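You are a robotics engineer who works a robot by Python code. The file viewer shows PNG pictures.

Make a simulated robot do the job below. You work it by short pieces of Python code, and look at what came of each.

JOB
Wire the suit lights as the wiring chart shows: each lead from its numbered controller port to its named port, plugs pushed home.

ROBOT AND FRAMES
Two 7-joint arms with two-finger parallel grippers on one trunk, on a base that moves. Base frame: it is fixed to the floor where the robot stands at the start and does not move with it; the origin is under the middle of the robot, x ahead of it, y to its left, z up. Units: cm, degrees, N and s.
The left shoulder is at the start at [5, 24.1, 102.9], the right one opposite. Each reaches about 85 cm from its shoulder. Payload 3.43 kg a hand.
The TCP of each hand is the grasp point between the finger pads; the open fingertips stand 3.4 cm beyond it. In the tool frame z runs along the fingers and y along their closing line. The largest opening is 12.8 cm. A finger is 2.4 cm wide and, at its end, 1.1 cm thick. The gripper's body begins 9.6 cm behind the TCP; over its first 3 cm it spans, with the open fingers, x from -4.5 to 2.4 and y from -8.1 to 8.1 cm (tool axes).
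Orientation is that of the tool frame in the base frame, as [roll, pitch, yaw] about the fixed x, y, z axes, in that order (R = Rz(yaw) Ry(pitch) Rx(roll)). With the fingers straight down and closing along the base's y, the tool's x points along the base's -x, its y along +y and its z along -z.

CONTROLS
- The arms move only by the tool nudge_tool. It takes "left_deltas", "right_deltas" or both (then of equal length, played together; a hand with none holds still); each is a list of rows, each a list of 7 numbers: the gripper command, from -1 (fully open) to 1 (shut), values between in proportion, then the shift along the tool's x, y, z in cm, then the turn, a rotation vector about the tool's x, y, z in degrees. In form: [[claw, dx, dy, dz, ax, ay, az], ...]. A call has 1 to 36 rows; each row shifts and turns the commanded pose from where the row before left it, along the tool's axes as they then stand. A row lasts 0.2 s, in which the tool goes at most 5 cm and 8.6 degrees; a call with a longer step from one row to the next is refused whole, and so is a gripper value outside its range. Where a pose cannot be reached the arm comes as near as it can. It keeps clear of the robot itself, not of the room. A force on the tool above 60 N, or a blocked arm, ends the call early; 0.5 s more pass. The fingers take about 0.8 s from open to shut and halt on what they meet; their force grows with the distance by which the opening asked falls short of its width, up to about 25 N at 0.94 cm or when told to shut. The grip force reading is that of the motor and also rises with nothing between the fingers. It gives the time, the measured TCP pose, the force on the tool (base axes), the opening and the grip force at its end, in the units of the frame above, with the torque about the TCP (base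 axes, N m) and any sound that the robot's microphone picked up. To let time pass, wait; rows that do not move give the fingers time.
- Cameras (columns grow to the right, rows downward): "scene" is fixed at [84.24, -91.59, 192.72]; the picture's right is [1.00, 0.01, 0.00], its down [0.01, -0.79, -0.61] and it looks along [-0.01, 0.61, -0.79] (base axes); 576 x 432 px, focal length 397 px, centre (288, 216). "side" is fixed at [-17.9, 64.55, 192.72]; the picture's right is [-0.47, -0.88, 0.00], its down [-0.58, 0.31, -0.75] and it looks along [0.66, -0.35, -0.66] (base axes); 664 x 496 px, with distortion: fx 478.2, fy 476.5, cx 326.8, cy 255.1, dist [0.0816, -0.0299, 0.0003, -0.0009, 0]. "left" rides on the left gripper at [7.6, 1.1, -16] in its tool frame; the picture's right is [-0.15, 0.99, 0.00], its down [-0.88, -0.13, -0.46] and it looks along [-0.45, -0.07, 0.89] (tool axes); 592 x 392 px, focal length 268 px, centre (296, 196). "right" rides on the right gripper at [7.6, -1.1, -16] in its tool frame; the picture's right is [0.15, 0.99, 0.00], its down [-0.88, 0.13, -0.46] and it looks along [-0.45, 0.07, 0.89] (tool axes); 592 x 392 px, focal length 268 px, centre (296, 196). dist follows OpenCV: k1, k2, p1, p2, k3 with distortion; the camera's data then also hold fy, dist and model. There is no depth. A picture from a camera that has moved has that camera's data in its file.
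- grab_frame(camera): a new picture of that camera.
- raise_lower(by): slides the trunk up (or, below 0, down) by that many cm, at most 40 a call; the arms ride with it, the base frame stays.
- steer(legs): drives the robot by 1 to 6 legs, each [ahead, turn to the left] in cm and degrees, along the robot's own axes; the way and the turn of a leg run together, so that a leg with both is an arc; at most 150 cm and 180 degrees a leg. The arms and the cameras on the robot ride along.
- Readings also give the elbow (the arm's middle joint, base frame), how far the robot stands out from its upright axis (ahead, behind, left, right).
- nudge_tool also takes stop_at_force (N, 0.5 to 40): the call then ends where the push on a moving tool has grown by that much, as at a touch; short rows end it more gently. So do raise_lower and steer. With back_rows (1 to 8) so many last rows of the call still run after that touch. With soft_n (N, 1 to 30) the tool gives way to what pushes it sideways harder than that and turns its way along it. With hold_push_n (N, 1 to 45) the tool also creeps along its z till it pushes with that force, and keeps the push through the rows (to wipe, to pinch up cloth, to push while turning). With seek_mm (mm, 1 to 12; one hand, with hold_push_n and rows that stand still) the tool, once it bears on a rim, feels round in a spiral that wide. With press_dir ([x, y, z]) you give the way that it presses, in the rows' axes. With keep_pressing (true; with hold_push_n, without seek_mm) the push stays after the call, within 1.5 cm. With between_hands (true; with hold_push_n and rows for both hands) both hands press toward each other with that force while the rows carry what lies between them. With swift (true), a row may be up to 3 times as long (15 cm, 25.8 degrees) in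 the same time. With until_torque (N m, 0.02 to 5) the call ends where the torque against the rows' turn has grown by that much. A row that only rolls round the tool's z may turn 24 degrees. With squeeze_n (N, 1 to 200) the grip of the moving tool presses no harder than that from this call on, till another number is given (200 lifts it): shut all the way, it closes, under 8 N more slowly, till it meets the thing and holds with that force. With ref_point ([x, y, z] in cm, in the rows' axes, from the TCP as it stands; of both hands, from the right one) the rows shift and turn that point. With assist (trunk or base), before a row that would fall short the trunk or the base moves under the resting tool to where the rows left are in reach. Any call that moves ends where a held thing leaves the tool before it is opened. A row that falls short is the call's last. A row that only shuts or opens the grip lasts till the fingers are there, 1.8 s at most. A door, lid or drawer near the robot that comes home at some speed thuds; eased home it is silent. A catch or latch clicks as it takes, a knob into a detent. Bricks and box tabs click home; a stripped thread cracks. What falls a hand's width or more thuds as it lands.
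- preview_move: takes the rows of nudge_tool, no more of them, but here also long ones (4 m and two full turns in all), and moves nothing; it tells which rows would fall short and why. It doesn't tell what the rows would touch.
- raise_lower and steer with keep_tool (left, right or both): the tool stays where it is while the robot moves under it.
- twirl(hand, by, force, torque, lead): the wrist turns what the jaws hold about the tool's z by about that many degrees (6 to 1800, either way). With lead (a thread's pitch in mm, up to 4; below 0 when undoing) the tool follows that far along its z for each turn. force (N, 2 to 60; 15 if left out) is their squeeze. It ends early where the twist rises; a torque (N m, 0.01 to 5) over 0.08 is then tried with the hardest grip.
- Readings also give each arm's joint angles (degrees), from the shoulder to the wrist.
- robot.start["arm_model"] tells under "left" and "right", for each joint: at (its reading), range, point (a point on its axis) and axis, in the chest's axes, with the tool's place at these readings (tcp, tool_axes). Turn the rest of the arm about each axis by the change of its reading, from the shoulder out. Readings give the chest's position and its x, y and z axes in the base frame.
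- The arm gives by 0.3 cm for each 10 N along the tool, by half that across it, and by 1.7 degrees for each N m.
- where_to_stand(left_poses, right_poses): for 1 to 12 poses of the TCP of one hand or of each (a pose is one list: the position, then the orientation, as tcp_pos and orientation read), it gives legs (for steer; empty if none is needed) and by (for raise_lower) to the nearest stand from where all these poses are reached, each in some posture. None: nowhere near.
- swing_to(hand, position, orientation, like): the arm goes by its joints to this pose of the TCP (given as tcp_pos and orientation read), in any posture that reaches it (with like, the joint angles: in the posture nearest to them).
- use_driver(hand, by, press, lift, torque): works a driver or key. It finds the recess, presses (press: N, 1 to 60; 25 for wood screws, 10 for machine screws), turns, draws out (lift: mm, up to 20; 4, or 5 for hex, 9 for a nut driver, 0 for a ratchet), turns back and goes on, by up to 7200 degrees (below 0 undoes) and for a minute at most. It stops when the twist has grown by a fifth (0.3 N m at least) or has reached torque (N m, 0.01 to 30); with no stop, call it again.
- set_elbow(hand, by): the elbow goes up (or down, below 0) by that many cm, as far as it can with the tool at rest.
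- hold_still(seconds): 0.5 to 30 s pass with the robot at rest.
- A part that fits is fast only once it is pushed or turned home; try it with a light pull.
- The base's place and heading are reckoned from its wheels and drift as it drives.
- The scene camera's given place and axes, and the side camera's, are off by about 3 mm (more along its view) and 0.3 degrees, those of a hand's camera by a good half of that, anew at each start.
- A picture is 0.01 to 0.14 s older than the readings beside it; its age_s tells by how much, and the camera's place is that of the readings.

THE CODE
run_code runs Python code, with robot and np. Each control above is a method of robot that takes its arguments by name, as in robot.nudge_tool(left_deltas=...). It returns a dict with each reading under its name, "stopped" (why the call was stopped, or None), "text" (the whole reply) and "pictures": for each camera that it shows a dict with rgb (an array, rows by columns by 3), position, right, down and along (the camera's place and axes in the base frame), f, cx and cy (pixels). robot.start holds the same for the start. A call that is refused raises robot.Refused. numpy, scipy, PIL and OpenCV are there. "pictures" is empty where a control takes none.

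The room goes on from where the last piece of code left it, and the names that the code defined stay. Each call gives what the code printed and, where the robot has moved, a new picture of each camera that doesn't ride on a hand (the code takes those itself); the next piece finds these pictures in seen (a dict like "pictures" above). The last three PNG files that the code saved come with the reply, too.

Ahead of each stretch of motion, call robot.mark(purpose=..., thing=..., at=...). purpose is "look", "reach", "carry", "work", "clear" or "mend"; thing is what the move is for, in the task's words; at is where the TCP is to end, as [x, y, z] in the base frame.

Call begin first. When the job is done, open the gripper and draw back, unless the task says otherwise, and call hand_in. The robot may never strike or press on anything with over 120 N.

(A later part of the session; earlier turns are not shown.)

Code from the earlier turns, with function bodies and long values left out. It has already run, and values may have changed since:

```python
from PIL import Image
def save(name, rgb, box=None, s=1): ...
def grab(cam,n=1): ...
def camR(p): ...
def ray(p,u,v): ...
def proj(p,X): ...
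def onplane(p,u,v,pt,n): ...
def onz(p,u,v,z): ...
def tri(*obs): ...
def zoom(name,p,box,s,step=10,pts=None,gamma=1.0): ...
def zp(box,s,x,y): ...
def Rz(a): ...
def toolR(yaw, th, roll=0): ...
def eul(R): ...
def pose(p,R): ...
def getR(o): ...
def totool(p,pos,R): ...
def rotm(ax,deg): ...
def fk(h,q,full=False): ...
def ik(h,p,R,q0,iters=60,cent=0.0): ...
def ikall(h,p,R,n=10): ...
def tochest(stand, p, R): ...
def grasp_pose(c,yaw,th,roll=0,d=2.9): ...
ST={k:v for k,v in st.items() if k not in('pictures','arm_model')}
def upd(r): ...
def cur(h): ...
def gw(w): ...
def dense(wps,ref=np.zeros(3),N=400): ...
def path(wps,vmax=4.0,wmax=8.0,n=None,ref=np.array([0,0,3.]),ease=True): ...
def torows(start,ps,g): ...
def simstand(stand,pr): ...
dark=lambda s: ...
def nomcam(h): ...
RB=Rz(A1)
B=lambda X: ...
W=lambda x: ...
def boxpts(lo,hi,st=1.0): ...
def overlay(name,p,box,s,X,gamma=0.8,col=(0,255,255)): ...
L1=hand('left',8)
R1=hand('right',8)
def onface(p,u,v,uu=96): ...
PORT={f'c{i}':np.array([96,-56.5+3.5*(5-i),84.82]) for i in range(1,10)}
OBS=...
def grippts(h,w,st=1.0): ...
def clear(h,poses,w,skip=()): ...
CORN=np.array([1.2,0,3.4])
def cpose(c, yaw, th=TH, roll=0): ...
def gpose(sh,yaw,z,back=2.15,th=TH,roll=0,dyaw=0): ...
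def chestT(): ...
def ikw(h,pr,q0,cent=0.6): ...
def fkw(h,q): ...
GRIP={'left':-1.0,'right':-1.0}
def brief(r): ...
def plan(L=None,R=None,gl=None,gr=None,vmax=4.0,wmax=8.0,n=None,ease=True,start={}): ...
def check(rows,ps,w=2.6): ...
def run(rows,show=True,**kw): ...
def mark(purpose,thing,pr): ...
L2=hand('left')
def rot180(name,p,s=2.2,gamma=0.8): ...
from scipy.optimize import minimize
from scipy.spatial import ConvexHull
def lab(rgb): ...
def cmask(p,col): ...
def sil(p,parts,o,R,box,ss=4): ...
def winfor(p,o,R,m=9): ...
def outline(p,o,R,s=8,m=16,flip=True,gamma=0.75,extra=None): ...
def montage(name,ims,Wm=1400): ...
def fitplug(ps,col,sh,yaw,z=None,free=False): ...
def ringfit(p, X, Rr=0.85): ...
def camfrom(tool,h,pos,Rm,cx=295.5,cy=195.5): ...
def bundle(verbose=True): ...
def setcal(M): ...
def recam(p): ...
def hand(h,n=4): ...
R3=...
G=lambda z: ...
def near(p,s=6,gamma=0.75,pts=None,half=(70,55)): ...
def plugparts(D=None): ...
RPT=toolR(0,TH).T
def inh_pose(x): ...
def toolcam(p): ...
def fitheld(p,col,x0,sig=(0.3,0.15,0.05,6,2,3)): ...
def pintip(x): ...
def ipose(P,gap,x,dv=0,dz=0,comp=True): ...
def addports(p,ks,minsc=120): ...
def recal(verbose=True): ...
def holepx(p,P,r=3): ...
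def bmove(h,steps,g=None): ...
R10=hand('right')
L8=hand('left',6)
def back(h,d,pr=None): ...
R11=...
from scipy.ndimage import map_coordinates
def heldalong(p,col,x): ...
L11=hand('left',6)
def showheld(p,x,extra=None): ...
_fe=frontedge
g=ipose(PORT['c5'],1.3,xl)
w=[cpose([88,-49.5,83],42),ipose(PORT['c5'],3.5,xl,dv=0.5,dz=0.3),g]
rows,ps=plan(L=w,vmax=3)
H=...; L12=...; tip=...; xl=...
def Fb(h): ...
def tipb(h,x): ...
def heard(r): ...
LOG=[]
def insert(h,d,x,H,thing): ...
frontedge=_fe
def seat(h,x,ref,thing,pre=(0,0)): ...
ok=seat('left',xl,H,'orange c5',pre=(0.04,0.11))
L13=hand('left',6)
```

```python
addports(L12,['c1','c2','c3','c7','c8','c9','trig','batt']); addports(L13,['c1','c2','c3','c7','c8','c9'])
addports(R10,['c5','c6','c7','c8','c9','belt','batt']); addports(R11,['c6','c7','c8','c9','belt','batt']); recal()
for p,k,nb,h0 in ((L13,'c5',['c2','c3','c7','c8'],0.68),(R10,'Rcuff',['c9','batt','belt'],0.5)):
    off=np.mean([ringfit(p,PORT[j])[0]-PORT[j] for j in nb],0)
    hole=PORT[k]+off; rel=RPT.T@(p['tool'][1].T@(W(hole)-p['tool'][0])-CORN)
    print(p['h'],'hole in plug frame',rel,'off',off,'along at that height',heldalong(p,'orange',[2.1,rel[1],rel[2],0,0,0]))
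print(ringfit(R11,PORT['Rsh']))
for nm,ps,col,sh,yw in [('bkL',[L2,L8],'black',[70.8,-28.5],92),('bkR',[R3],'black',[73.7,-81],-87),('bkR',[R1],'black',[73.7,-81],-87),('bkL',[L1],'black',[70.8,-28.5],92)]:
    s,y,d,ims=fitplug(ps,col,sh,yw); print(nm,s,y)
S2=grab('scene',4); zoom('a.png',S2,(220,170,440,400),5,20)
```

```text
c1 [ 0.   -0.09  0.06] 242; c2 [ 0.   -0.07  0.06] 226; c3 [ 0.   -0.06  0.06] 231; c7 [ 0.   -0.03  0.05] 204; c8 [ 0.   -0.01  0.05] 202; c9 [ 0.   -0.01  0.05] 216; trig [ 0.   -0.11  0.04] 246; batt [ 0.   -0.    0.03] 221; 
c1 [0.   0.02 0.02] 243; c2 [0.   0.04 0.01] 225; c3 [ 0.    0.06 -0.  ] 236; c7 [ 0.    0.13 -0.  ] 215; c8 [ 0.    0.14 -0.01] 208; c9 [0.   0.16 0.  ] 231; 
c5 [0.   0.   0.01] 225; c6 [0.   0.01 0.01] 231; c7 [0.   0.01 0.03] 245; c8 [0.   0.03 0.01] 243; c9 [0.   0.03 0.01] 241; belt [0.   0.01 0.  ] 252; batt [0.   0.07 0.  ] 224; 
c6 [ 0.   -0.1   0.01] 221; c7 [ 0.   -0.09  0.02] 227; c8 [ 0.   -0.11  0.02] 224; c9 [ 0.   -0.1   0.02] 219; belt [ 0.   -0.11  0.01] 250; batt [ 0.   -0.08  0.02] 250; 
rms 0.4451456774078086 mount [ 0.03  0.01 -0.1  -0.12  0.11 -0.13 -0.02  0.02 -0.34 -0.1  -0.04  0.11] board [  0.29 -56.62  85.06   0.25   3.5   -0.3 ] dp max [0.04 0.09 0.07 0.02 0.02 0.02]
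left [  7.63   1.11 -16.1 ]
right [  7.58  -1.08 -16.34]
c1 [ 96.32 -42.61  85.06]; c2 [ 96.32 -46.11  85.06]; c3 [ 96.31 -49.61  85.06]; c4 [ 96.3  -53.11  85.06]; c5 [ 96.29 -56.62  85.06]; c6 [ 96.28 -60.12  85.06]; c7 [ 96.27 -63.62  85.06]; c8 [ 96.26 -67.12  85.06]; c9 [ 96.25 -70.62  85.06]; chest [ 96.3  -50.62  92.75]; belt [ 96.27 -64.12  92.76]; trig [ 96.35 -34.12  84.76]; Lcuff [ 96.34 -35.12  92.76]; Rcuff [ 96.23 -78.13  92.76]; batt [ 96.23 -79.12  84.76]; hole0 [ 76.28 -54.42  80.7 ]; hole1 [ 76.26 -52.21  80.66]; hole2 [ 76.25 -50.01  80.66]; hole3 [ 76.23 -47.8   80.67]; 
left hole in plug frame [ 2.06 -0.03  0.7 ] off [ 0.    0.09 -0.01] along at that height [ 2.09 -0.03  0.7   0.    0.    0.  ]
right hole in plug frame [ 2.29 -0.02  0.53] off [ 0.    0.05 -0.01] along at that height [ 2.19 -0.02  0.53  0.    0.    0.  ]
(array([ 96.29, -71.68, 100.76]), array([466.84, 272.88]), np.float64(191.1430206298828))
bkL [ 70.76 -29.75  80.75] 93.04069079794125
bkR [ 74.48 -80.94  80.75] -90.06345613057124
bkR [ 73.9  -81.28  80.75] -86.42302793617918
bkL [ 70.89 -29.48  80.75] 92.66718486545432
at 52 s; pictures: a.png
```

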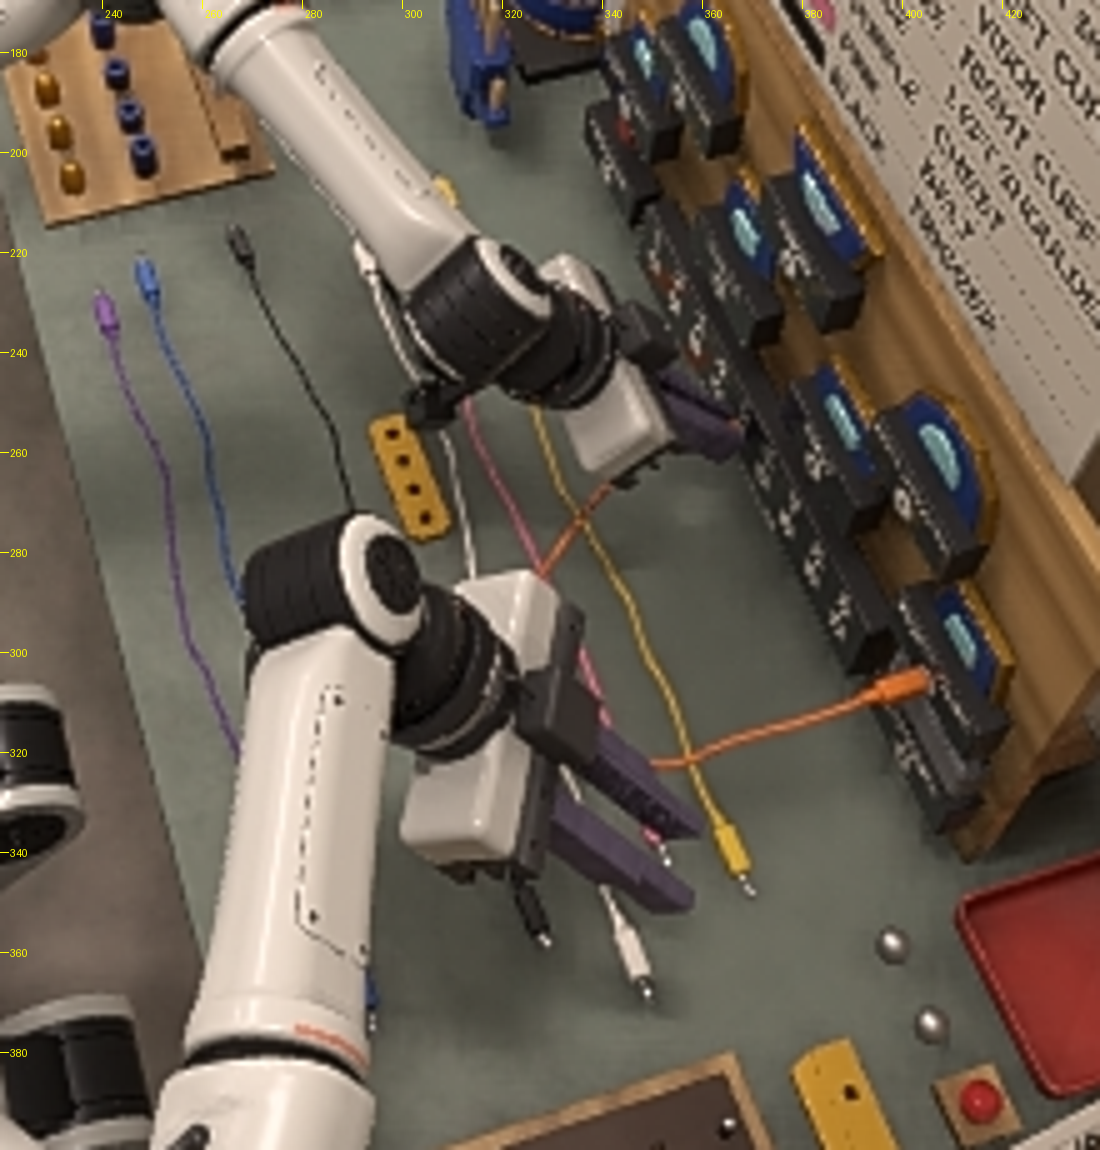

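```python
from scipy.spatial import cKDTree
PORT['Rsh']=np.array([96.25,-71.62,100.76])
for k in ('chest','belt','Lcuff','Rcuff','Lsh','Rsh','visor','trig'): OBS[k]=(PORT[k]+[-0.02,-4.5,-1.4],PORT[k]+[3,4.5,2.7])
def plugged(k): OBS['plug_'+k]=(PORT[k]+[-3.7,-0.55,-0.55],PORT[k]+[0,0.55,0.55])
plugged('c5'); plugged('Rcuff')
def handgap(ps):
    n=max(len(v) for v in ps.values()); G={h:np.vstack(grippts(h,2.6,1.5)) for h in ('left','right')}; out=[]
    for i in range(n):
        X={h:(lambda pr:G[h]@pr[1].T+pr[0])(ps[h][i] if h in ps else cur(h)) for h in G}
        out.append(cKDTree(X['left']).query(X['right'])[0].min())
    return round(min(out),1),int(np.argmin(out))
def check(rows,ps,w=2.6,skip=()):
    for h in ps: print(h,len(ps[h]),'rows; clear',clear(h,ps[h],w,skip))
    print('hand gap',handgap(ps))
    t=robot.preview_move(**rows)['text']; print(t); return t.startswith('every row')
def release(h,thing,w=2.4):
    mark('clear',thing,cur(h)); run({h+'_deltas':[[gw(w)]+bmove(h,[[0.1,0,0]])[0][1:],[gw(w)]+[0]*6]},show=False)
EST={'left':(np.array([70.85,-29.55,80.75]),92.7),'right':(np.array([73.95,-81.2,80.75]),-86.8)}
HOV=82.4
hl_=gpose(*EST['left'],HOV); hr_=gpose(*EST['right'],HOV)
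wl=[back('left',4),cpose([82,-47,91],30),cpose([72.5,-34.5,86],82),hl_]
wr=[cpose([77,-84,92],-42),cpose([74.5,-80,86],-78),hr_]
rows,ps=plan(L=wl,R=wr,gl=gw(2.6),gr=gw(2.6))
if check(rows,ps,skip=('plug_c5',)) and handgap(ps)[0]>3:
    release('left','orange plug in controller port 5')
    mark('reach','black lead, both plugs',hl_); run(rows)
    def lookplugs(col,hs=('left','right')):
        ims=[]; out={}
        for h in hs:
            p=hand(h,6); s,y,d,im=fitplug([p],col,*EST[h]); dx=frontedge(p,col,W(s),RB@Rz(y)); s2=s+dx*Rz(y)[:,0]
            print(h,'prior',EST[h],'fit',s,round(y,1),'edge',round(dx,2)); out[h]=(s2,y,p)
            ims+=[outline(p,W(s2),RB@Rz(y),s=9,m=26)]
        montage('a.png',ims); return out
    LK=lookplugs('black')
```

```text
left 15 rows; clear ((1.11, 'ctl', 0), 82.4)
right 15 rows; clear ((8.81, 'leather', 6), 82.4)
hand gap (np.float64(1.3), 10)
every row is in reach
at 52 s; pictures: scene, side
```

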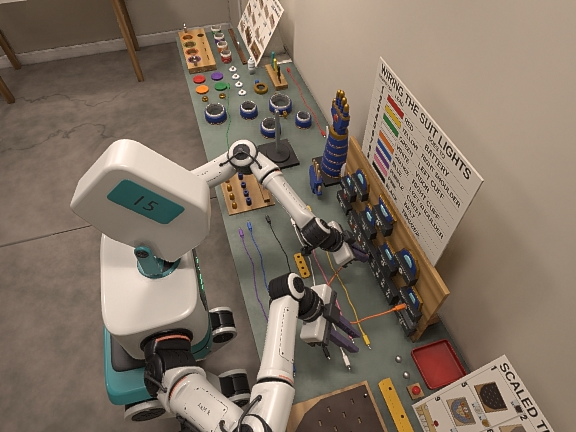

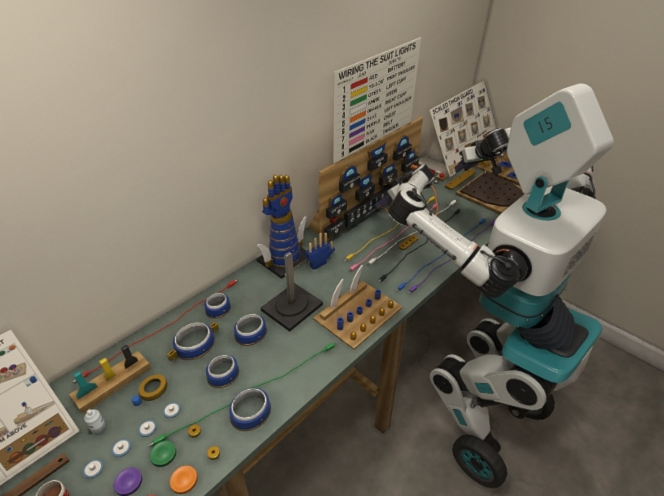

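```python
def lookplugs(col,hs=('left','right')):
    ims=[]; out={}
    for h in hs:
        p=hand(h,6); s,y,d,im=fitplug([p],col,*EST[h]); dx=frontedge(p,col,W(s),RB@Rz(y)); s2=s+dx*Rz(y)[:,0]
        print(h,'prior',EST[h],'fit',s,round(y,1),'edge',round(dx,2)); out[h]=(s2,y,p)
        ims+=[outline(p,W(s2),RB@Rz(y),s=9,m=26)]
    montage('a.png',ims); return out
wl=[back('left',4),cpose([83,-41,91],18),cpose([73.5,-31,86],66),hl_]
wr=[cpose([77,-84,92],-42),cpose([74.5,-81.5,86],-70),hr_]
rows,ps=plan(L=wl,R=wr,gl=gw(2.6),gr=gw(2.6))
if check(rows,ps,skip=('plug_c5',)) and handgap(ps)[0]>3:
    release('left','orange plug in controller port 5')
    mark('reach','black lead, both plugs',hl_); run(rows)
    LK=lookplugs('black')
```

```text
left 17 rows; clear ((1.16, 'ctl', 0), 82.4)
right 17 rows; clear ((7.47, 'leather', 11), 82.4)
hand gap (np.float64(4.7), 16)
every row is in reach
t=56.8 stopped=None
 l: corner [ 70.9  -31.66  82.83] yaw 92.6 pitch 0.6 F [-0.02 -0.41  0.4 ] w 2.61 gf 0.0 q [ 119   22 -121  108  -78  105  -14]
 r: corner [ 73.91 -79.05  82.31] yaw -86.9 pitch 0.2 F [-0.2   0.38 -0.2 ] w 2.59 gf 0.1 q [ 118   16 -122  102  -79  102  -20] 
 chest [ 30.69 -56.6  102.61] ["left joints allow a turn about the tool's z of: [160.0, -190.0]", "right joints allow a turn about the tool's z of: [200.0, -150.0]"]
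left prior (array([ 70.85, -29.55,  80.75]), 92.7) fit [ 70.82 -31.05  80.75] 90.3 edge 0.07
right prior (array([ 73.95, -81.2 ,  80.75]), -86.8) fit [ 74.23 -78.2   80.75] -14.0 edge 0.08
at 57 s; pictures: scene, side, a.png
```

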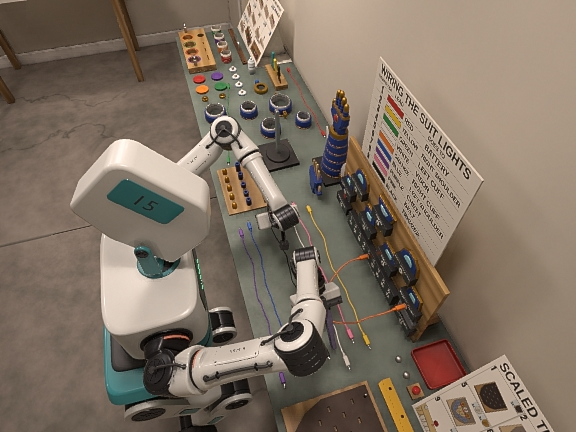

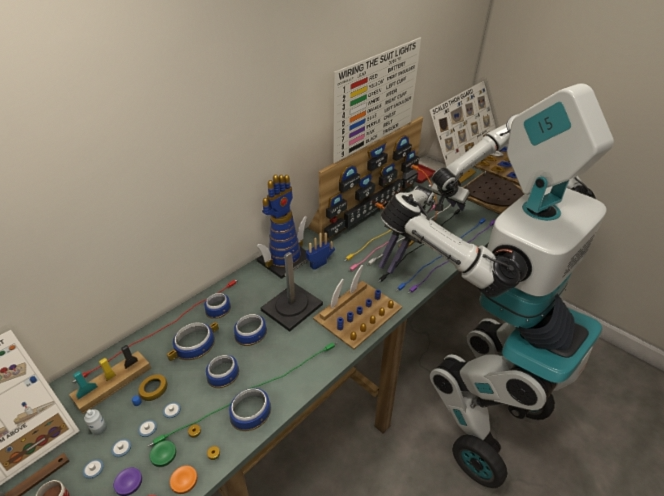

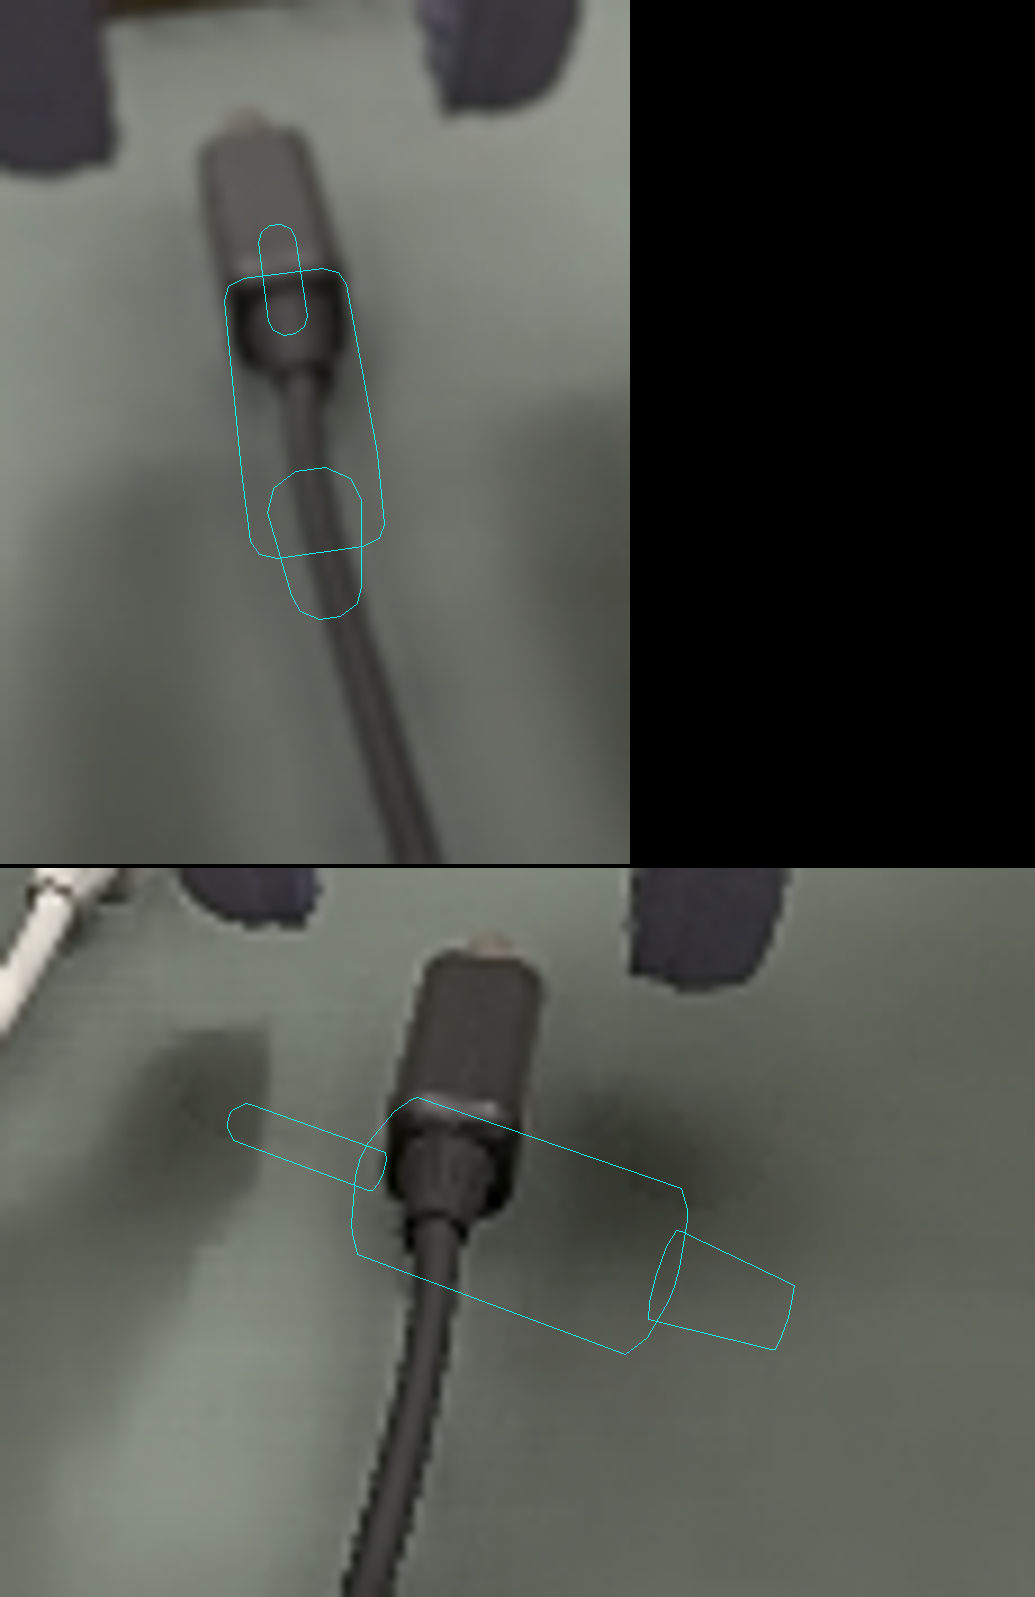

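```python
def edgescore(p,o,R,img):
    b,r,pn=plugparts(); uv=proj(p,b@R.T+o); hl=uv[ConvexHull(uv).vertices]; hl=np.vstack([hl,hl[:1]])
    seg=np.diff(hl,axis=0); ln=np.linalg.norm(seg,axis=1); s=np.r_[0,np.cumsum(ln)]; t=np.linspace(0,s[-1],90,endpoint=False)
    i=np.clip(np.searchsorted(s,t,side='right')-1,0,len(seg)-1); pts=hl[i]+seg[i]*((t-s[i])/np.maximum(ln[i],1e-9))[:,None]
    nr=np.stack([seg[i,1],-seg[i,0]],1)/np.maximum(ln[i],1e-9)[:,None]
    q=np.vstack([pts+0.8*nr,pts-0.8*nr]); v=np.stack([map_coordinates(img[...,c],[q[:,1],q[:,0]],order=1,mode='nearest') for c in range(3)],1)
    return (np.linalg.norm(v[:90]-v[90:],axis=1)**0.7).mean()
def fitedge(p,sh,yaw,z=None,rng_=(1.0,0.6,8)):
    z=ZH[p['h']] if z is None else z
    img=lab(p['rgb'])*[1,1.5,1.5]; Rr=Rz(yaw)
    def pose_(x): return W(np.array([sh[0],sh[1],z])+Rr@[x[0],x[1],0]),RB@Rz(yaw+x[2]*20)
    f=lambda x:-edgescore(p,*pose_(x),img)
    gs=[(a,b,c/20) for a in np.arange(-rng_[0],rng_[0]+.01,0.2) for b in np.arange(-rng_[1],rng_[1]+.01,0.1) for c in (-rng_[2]/2,0,rng_[2]/2)]
    sc=[f(g) for g in gs]; best=None
    for j in np.argsort(sc)[:3]:
        x=np.array(gs[j]); o=minimize(f,x,method='Nelder-Mead',options=dict(initial_simplex=np.vstack([x,x+np.eye(3)*0.07]),xatol=0.004,fatol=0.002))
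        if best is None or o.fun<best.fun: best=o
    return B(pose_(best.x)[0]),yaw+best.x[2]*20,-best.fun
ZH={'left':80.66,'right':80.78}
def lookplugs(col,hs=('left','right'),rng_=(1.0,0.6,8)):
    ims=[]; out={}
    for h in hs:
        p=hand(h,6); s,y,sc=fitedge(p,*EST[h],rng_=rng_)
        try: dx=frontedge(p,col,W(s),RB@Rz(y))
        except Exception: dx=np.nan
        print(h,'prior',EST[h],'fit',s,round(y,1),'score',round(sc,1),'edge',round(dx,2)); out[h]=(s,y,p)
        ims+=[outline(p,W(s),RB@Rz(y),s=9,m=26)]
    montage('a.png',ims); return out
LK=lookplugs('black')
```

```text
left prior (array([ 70.85, -29.55,  80.75]), 92.7) fit [ 70.67 -28.27  80.66] 93.8 score 6.6 edge 0.04
right prior (array([ 73.95, -81.2 ,  80.75]), -86.8) fit [ 73.89 -81.04  80.78] -86.8 score 7.9 edge 0.06
at 57 s; pictures: a.png
```

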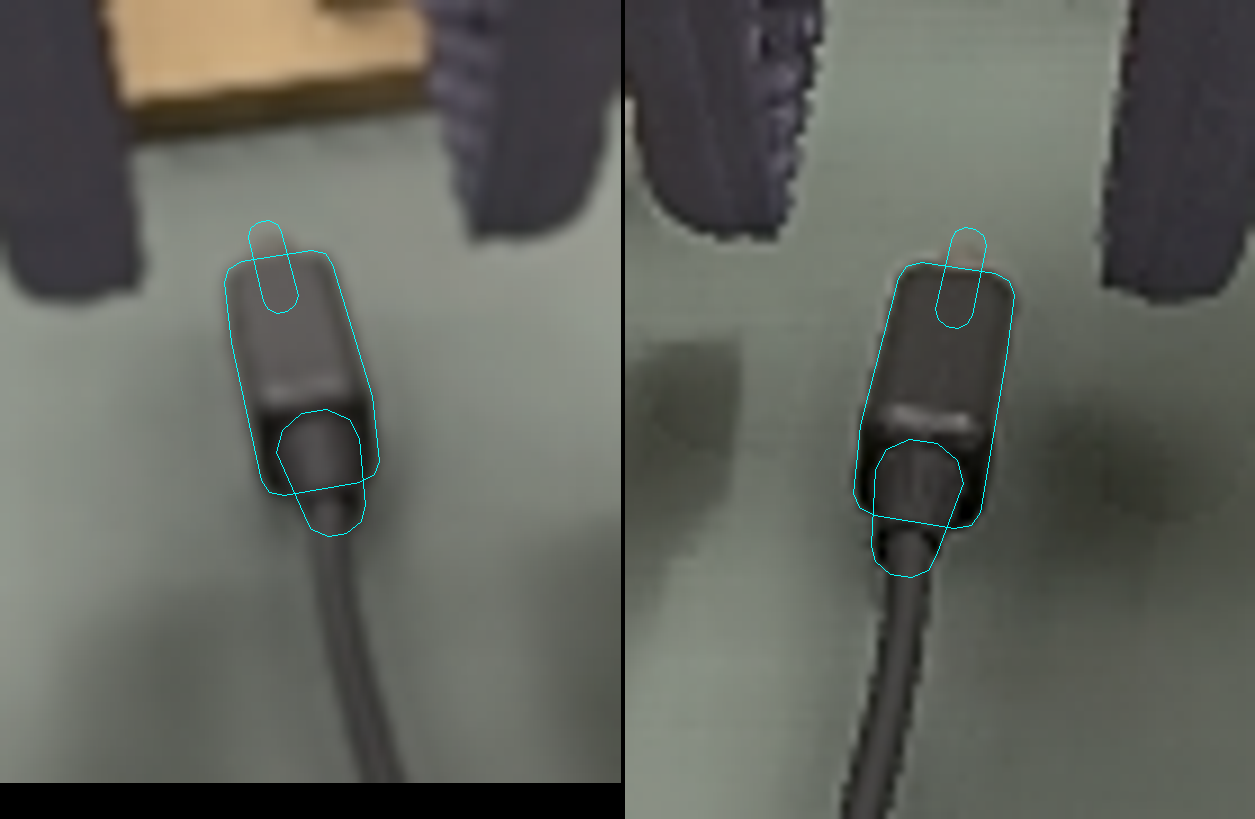

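```python
for p in (L8,L2): print(fitedge(recam(p),*LK['left'][:2]))
print(fitedge(recam(R3),*LK['right'][:2]))
ZG=80.12; XH={}
def grasp(LK,col,hs=None,zg={},back_=2.2):
    hs=hs or list(LK); rows={}
    for h in hs:
        s,y,p=LK[h]; z=zg.get(h,ZG); g=gpose(s,y,z,back=back_); t0=p['tool']
        z0=B(t0[0]+t0[1]@CORN)[2]
        ps=path([t0,gpose(s,y,min(81.6,z0-0.3),back=back_),g],vmax=0.6,wmax=3,n=6); rows[h]=torows(t0,ps,GRIP[h])
    n=max(len(v) for v in rows.values())
    rows={h+'_deltas':v+[[GRIP[h]]+[0]*6]*(n-len(v)) for h,v in rows.items()}
    mark('reach',col+' lead, plugs',g)
    r=run(rows,show=False,stop_at_force=4)
    if r['stopped']: print('STOP',r['stopped'])
    zs={h:B(cur(h)[0]+cur(h)[1]@CORN)[2] for h in hs}
    if any(abs(zs[h]-zg.get(h,ZG))>0.3 for h in hs): brief(r); return False
    r=run({h+'_deltas':[[1]+[0]*6] for h in hs}); ims=[]
    for h in hs:
        p=hand(h,6); zc=B(p['tool'][0]+p['tool'][1]@CORN)[2]; x=np.array([back_,-0.02,ZH[h]-zc,0,0,0])
        try: x=heldalong(p,col,x)
        except Exception as e: print('edge failed')
        XH[h]=x; print(h,x); ims.append(showheld(p,x))
    montage('a.png',ims); return True
grasp(LK,'black')
```

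```text
(array([ 70.67, -28.36,  80.66]), np.float64(93.7144319702794), np.float64(6.0419174300247835))
(array([ 70.78, -28.38,  80.66]), np.float64(93.4670584228174), np.float64(6.000645638136659))
(array([ 73.92, -81.04,  80.78]), np.float64(-86.97787873341764), np.float64(4.887669825380815))
t=59.9 stopped=None
 l: corner [ 70.83 -30.36  80.03] yaw 93.6 pitch -0.1 F [-0.88 -0.14  0.  ] w 1.11 gf 25.3 q [ 117   24 -124  109  -80  102  -12]
 r: corner [ 73.67 -78.85  80.08] yaw -86.8 pitch -0.3 F [-1.    0.84  0.7 ] w 1.11 gf 25.3 q [ 116   16 -122  102  -81  100  -18] 
 chest [ 30.69 -56.6  102.6 ] ["left joints allow a turn about the tool's z of: [160.0, -190.0]", "right joints allow a turn about the tool's z of: [190.0, -150.0]"]
left [ 2.18 -0.02  0.66  0.    0.    0.  ]
right [ 2.04 -0.02  0.7   0.    0.    0.  ]
at 60 s; pictures: scene, side, a.png
```

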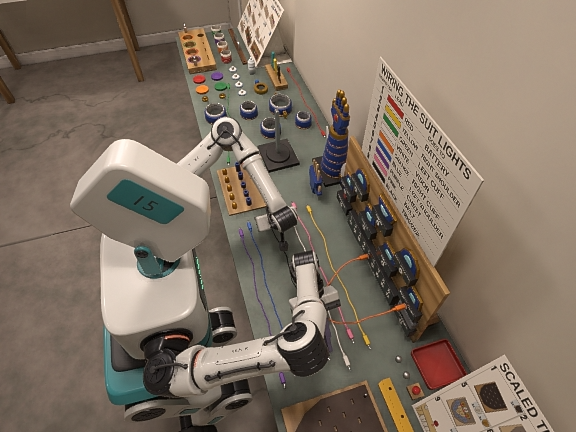

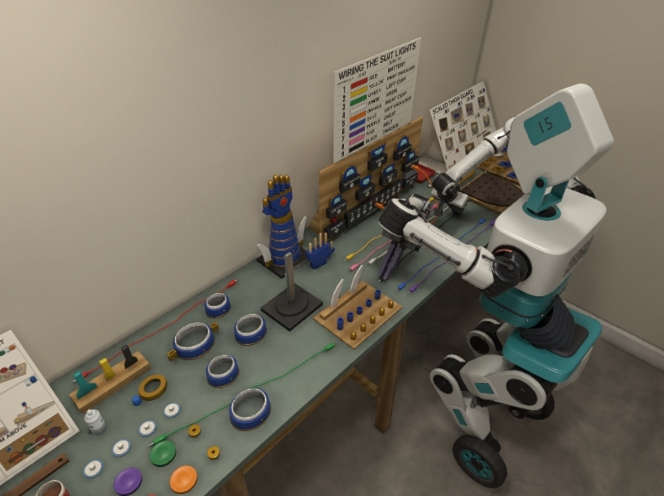

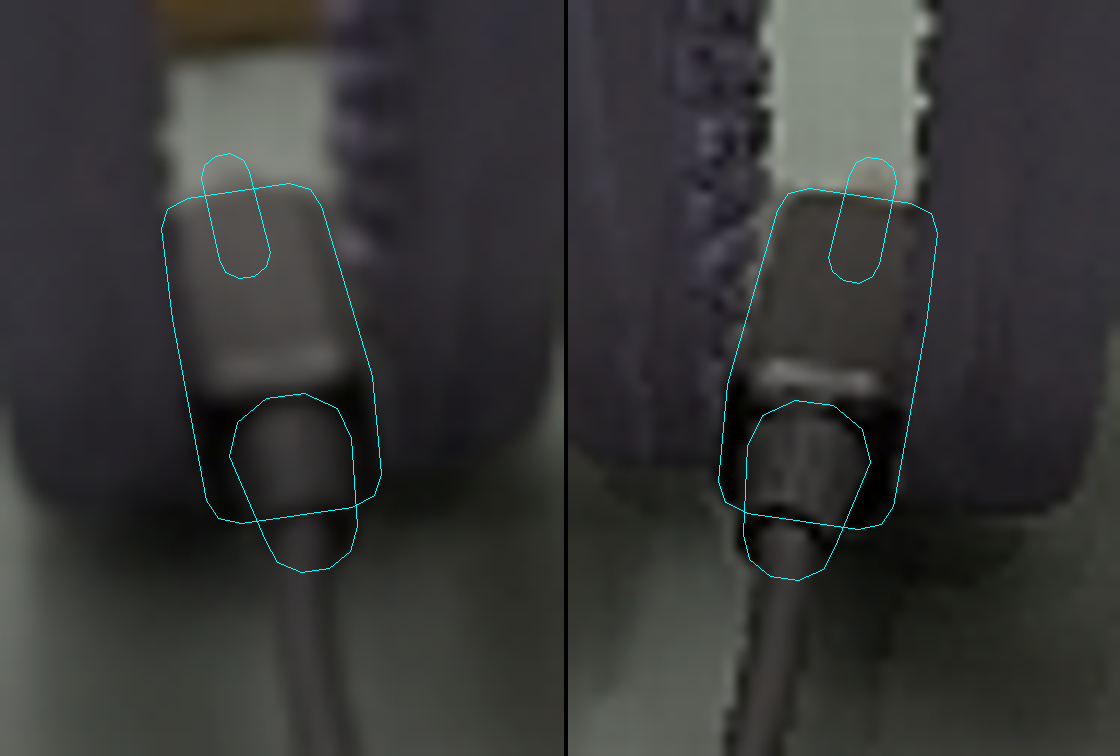

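```python
XH['right']=np.array([2.12,-0.02,0.665,0,0,0])
def aim(h,col,k,refit=True,nb=()):
    p=hand(h,8); x=XH[h].copy()
    if refit:
        try: x=heldalong(p,col,x)
        except Exception: print('edge failed')
    uv,sc=holepx(p,PORT[k]); H=onface(p,*uv,PORT[k][0])
    print(h,k,'held',XH[h][:3],'->',x[:3],'hole-port',H-PORT[k],'score',round(sc))
    for j in nb:
        Y,_,s=ringfit(p,PORT[j]); print('   ',j,Y-PORT[j],round(s),end='')
    if refit and abs(x[0]-XH[h][0])<0.3: x[0]=(x[0]+XH[h][0])/2
    else: x=XH[h].copy()
    tip=B(p['tool'][0]+p['tool'][1]@pintip(x)); print('\n  d',H-tip)
    return dict(p=p,x=x,H=H,d=H-tip,im=showheld(p,x,[uv]))
def views(name,ps,s=1.5,gamma=0.8):
    montage(name,[Image.fromarray((255*(p['rgb'][:300]/255.)**gamma).astype(np.uint8)).rotate(180).resize((int(592*s),int(300*s)),Image.BICUBIC) for p in ps],Wm=int(592*s)+5)
gl_=ipose(PORT['trig'],1.3,XH['left']); gr_=ipose(PORT['c9'],1.3,XH['right'])
wl=[cpose([71,-31,84],84),cpose([75,-32.5,90],48),cpose([85,-34,87.5],8),gl_]
wr=[cpose([73.8,-78.2,84],-78),cpose([76.5,-74,90],-44),cpose([85,-71,88],-8),gr_]
rows,ps=plan(L=wl,R=wr,vmax=3)
print([round(float(np.linalg.norm((a[0]+a[1]@CORN)-(b[0]+b[1]@CORN))),1) for a,b in zip(ps['left'],ps['right'])])
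if check(rows,ps,1.1) and handgap(ps)[0]>2.5:
    mark('carry','black lead to port 9 and TRIGGER',gr_); run(rows)
    AR=aim('right','black','c9',False,['c7','c6','batt']); AL=aim('left','black','trig',False,['c1','c2'])
    montage('a.png',[AL['im'],AR['im']]); views('b.png',[AL['p'],AR['p']])
```

```text
[48.3, 47.5, 46.4, 45.0, 43.7, 42.4, 41.3, 40.1, 39.0, 38.0, 37.3, 36.9, 36.6, 36.5, 36.5]
left 15 rows; clear ((3.02, 'trig', 14), 81.21)
right 15 rows; clear ((2.98, 'ctl', 14), 81.19)
hand gap (np.float64(2.9), 3)
every row is in reach
t=63.4 stopped=None
 l: corner [ 91.52 -34.18  84.18] yaw 0.1 pitch 0.1 F [-0.42  0.34 -1.1 ] w 1.1 gf 25.3 q [ 117   46 -119  108 -114   57 -109]
 r: corner [ 91.73 -70.62  84.53] yaw -0.1 pitch 0.0 F [-0.29  0.09 -0.4 ] w 1.11 gf 24.5 q [ 116   31 -117  103 -112   60  -99] 
 chest [ 30.71 -56.5  102.7 ] ["left joints allow a turn about the tool's z of: [70.0, -330.0]", "right joints allow a turn about the tool's z of: [320.0, -80.0]"]
right c9 held [ 2.12 -0.02  0.67] -> [ 2.12 -0.02  0.67] hole-port [0.   0.15 0.08] score 69
    c7 [ 0.   -0.    0.02] 255    c6 [ 0.   -0.01  0.02] 252    batt [0.   0.03 0.  ] 230
  d [ 1.03  0.21 -0.01]
left trig held [ 2.18 -0.02  0.66] -> [ 2.18 -0.02  0.66] hole-port [ 0.   -0.04  0.11] score 66
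    c1 [0.   0.06 0.12] 213    c2 [0.   0.07 0.11] 198
  d [ 1.28 -0.02  0.02]
at 63 s; pictures: scene, side, a.png, b.png
```

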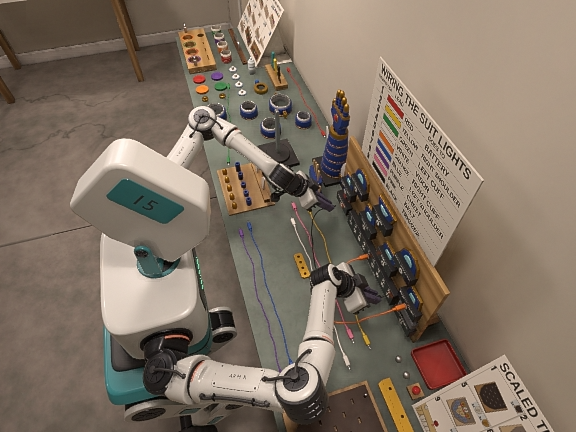

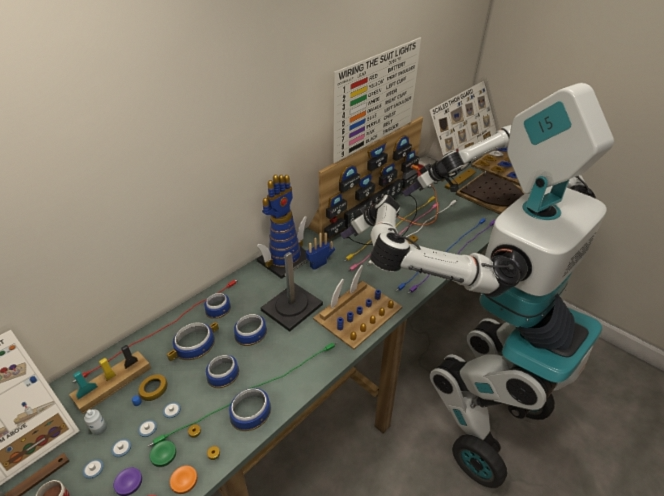

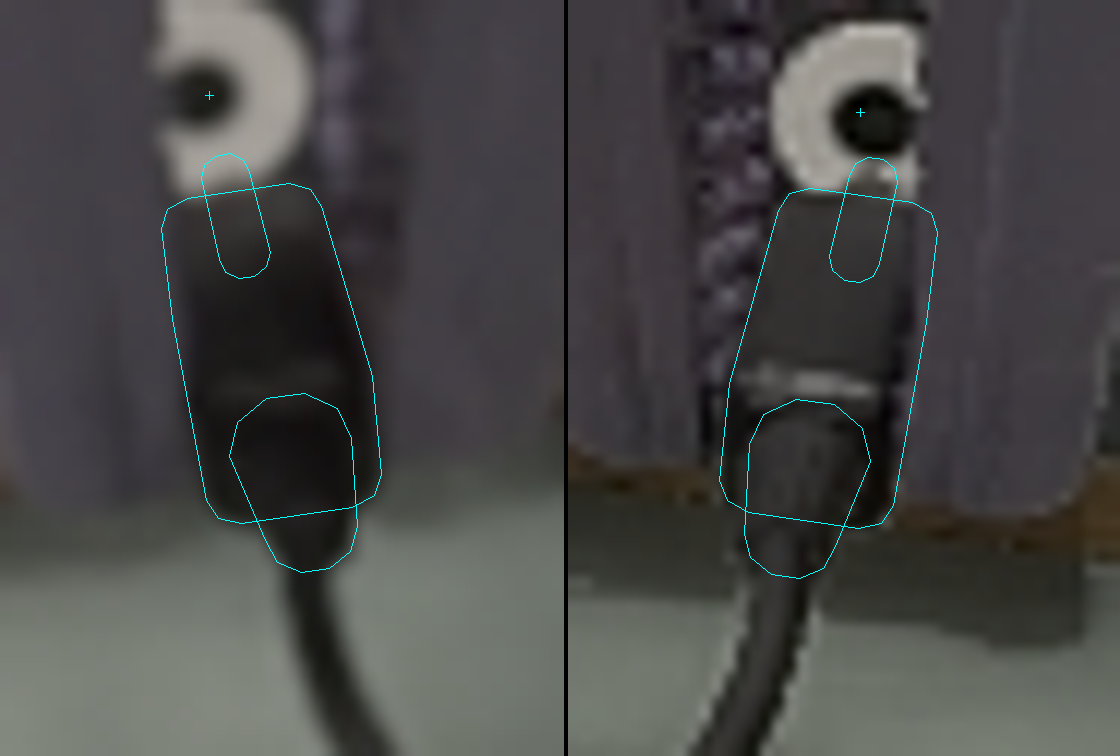

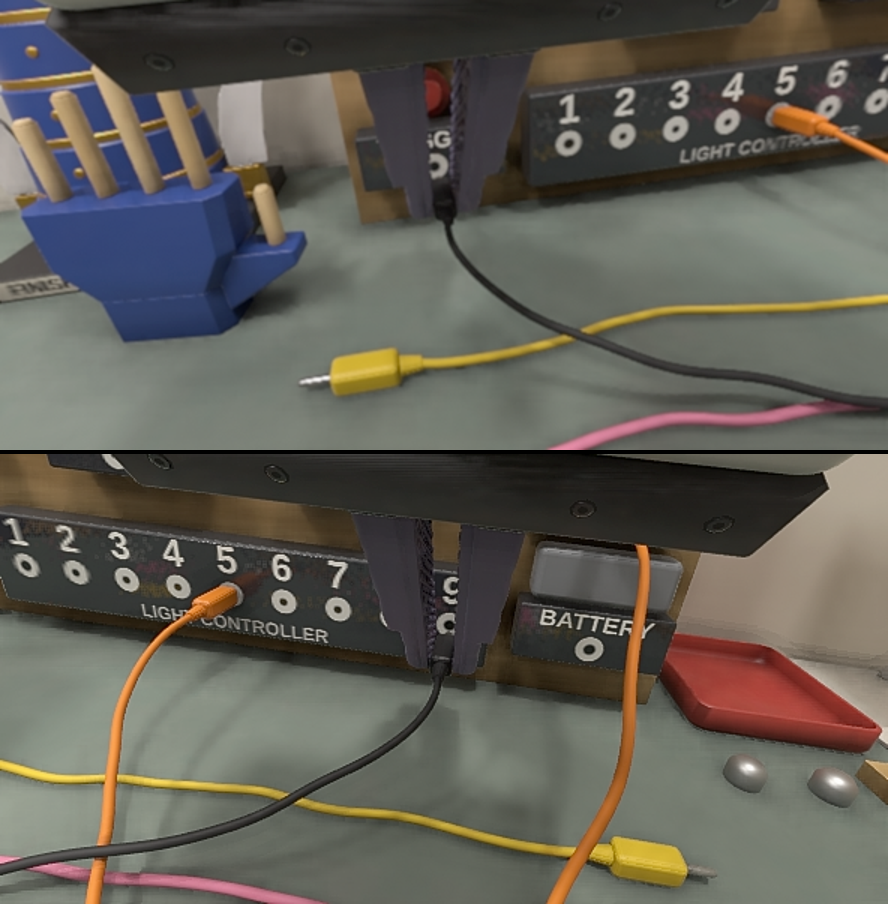

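```python
def insert(h,A,thing,d=None):
    x=A['x']; d=A['d'] if d is None else np.array(d); ref=tipb(h,x)+d; A['ref']=ref; dep=lambda: tipb(h,x)-ref
    mark('work',thing,ipose(A['H'],-1.4,x))
    a=min(0.4,max(d[0]-0.45,0)/2); rest=d[0]-2*a+0.62; n=int(np.ceil(rest/0.3))
    r=run({h+'_deltas':bmove(h,[[a,d[1]*0.65,d[2]*0.65],[a,d[1]*0.35,d[2]*0.35]]+[[rest/n,0,0]]*n)},show=False,stop_at_force=6)
    print('fed',dep(),Fb(h),r['stopped'] and 'STOP',heard(r))
    if dep()[0]<0.33: return False
    return press(h,A,thing)
def press(h,A,thing):
    x=A['x']; dep=lambda: tipb(h,x)-A['ref']; F0=Fb(h)
    go=1.4-dep()[0]+0.62+min(F0[0]*0.05+0.05,0); n=int(np.ceil(go/0.2))
    r=run({h+'_deltas':bmove(h,[[go/n,0,0]]*n+[[0,0,0]]*2)},show=False,stop_at_force=22)
    hd=heard(r); print('pressed',dep(),Fb(h),r['stopped'] and 'STOP',hd,ST[h+'_grip_width'])
    if not hd or dep()[0]<1.15: return False
    F=Fb(h); b=F[0]*0.05-0.15
    r=run({h+'_deltas':bmove(h,[[b/2,0,0],[b/2,0,0]]+[[0,0,0]]*2)},show=False)
    print('pulled',dep(),Fb(h),heard(r)); LOG.append((thing,dep(),Fb(h)))
    return True
def aim(h,col,k,refit=True,nb=(),usehole=False):
    p=hand(h,8); x=XH[h].copy(); xn=x
    try: xn=heldalong(p,col,x)
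    except Exception: print('edge failed')
    uv,sc=holepx(p,PORT[k]); H=onface(p,*uv,PORT[k][0])
    print(h,k,'held',XH[h][:3],'->',xn[:3],'hole-port',H-PORT[k],'score',round(sc))
    offs=[]
    for j in nb:
        Y,_,s=ringfit(p,PORT[j]); print('   ',j,Y-PORT[j],round(s),end='')
        if s>175 and np.abs(Y-PORT[j]).max()<0.35: offs.append(Y-PORT[j])
    if offs and not usehole: H=PORT[k]+np.median(offs,0)
    if refit and abs(xn[0]-x[0])<0.3: x[0]=(x[0]+xn[0])/2
    tip=B(p['tool'][0]+p['tool'][1]@pintip(x)); print('\n  d',H-tip)
    return dict(p=p,x=x,H=H,d=H-tip,im=showheld(p,x,proj(p,W(H))))
ok=insert('right',AR,'black plug into controller port 9',[1.03,0.06,-0.07]); print(ok)
if ok:
    plugged('c9'); release('right','black plug in controller port 9')
    AL=aim('left','black','trig',False,['c1','c2'])
    ok=insert('left',AL,'black plug into TRIGGER port'); print(ok)
views('b.png',[hand('left'),hand('right')])
```

```text
fed [0.31 0.09 0.  ] [-2.65 -0.43 -0.1 ] None []
False
at 65 s; pictures: scene, side, b.png
```

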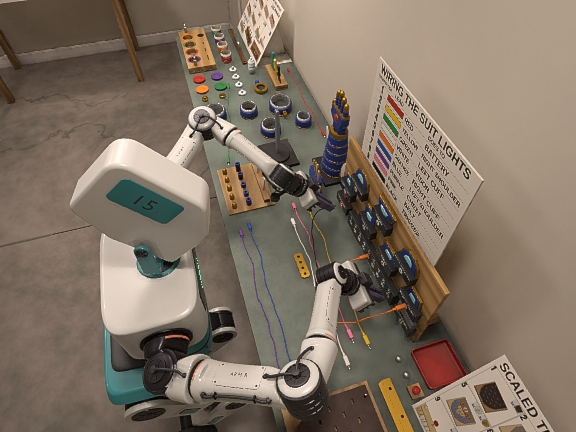

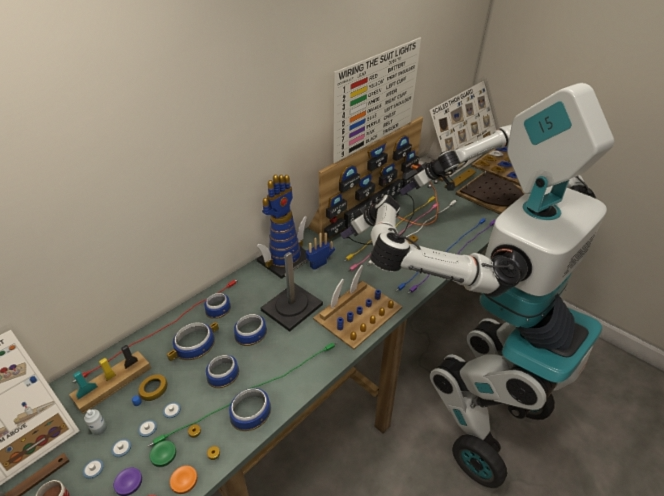

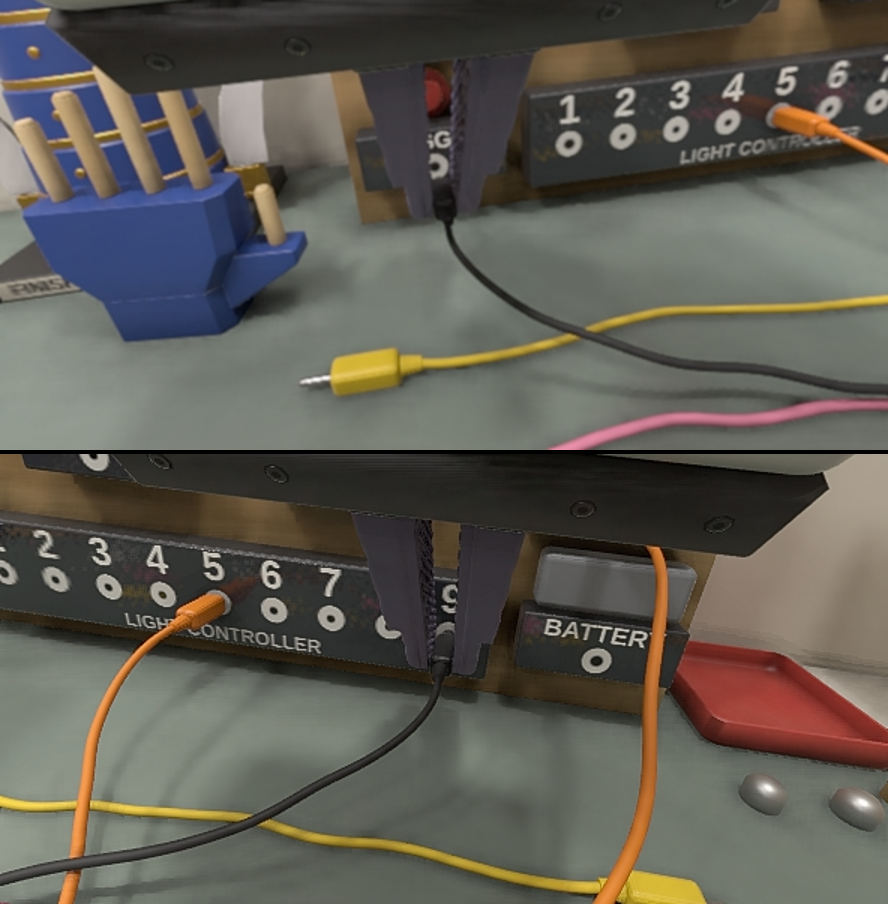

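```python
def insert(h,A,thing,d=None):
    x=A['x']; d=A['d'] if d is None else np.array(d); ref=tipb(h,x)+d; A['ref']=ref; dep=lambda: tipb(h,x)-ref
    mark('work',thing,ipose(A['H'],-1.4,x))
    a=min(0.4,max(d[0]-0.45,0)/2); rest=d[0]-2*a+0.7; n=int(np.ceil(rest/0.3))
    r=run({h+'_deltas':bmove(h,[[a,d[1]*0.65,d[2]*0.65],[a,d[1]*0.35,d[2]*0.35]]+[[rest/n,0,0]]*n)},show=False,stop_at_force=6.5)
    print('fed',dep(),Fb(h),r['stopped'] and 'STOP',heard(r))
    if (r['stopped'] and dep()[0]<0.4) or Fb(h)[0]<-7: return False
    return press(h,A,thing)
ok=press('right',AR,'black c9'); print(ok)
if ok:
    plugged('c9'); release('right','black plug in controller port 9')
    AL=aim('left','black','trig',False,['c1','c2'])
    ok=insert('left',AL,'black plug into TRIGGER port'); print(ok)
Lq,Rq=hand('left'),hand('right'); views('b.png',[Lq,Rq])
```

```text
pressed [ 1.1  -0.02  0.02] [-19.84  -2.79   5.2 ] None ['heard: snap'] 1.11
False
at 67 s; pictures: scene, side, b.png
```

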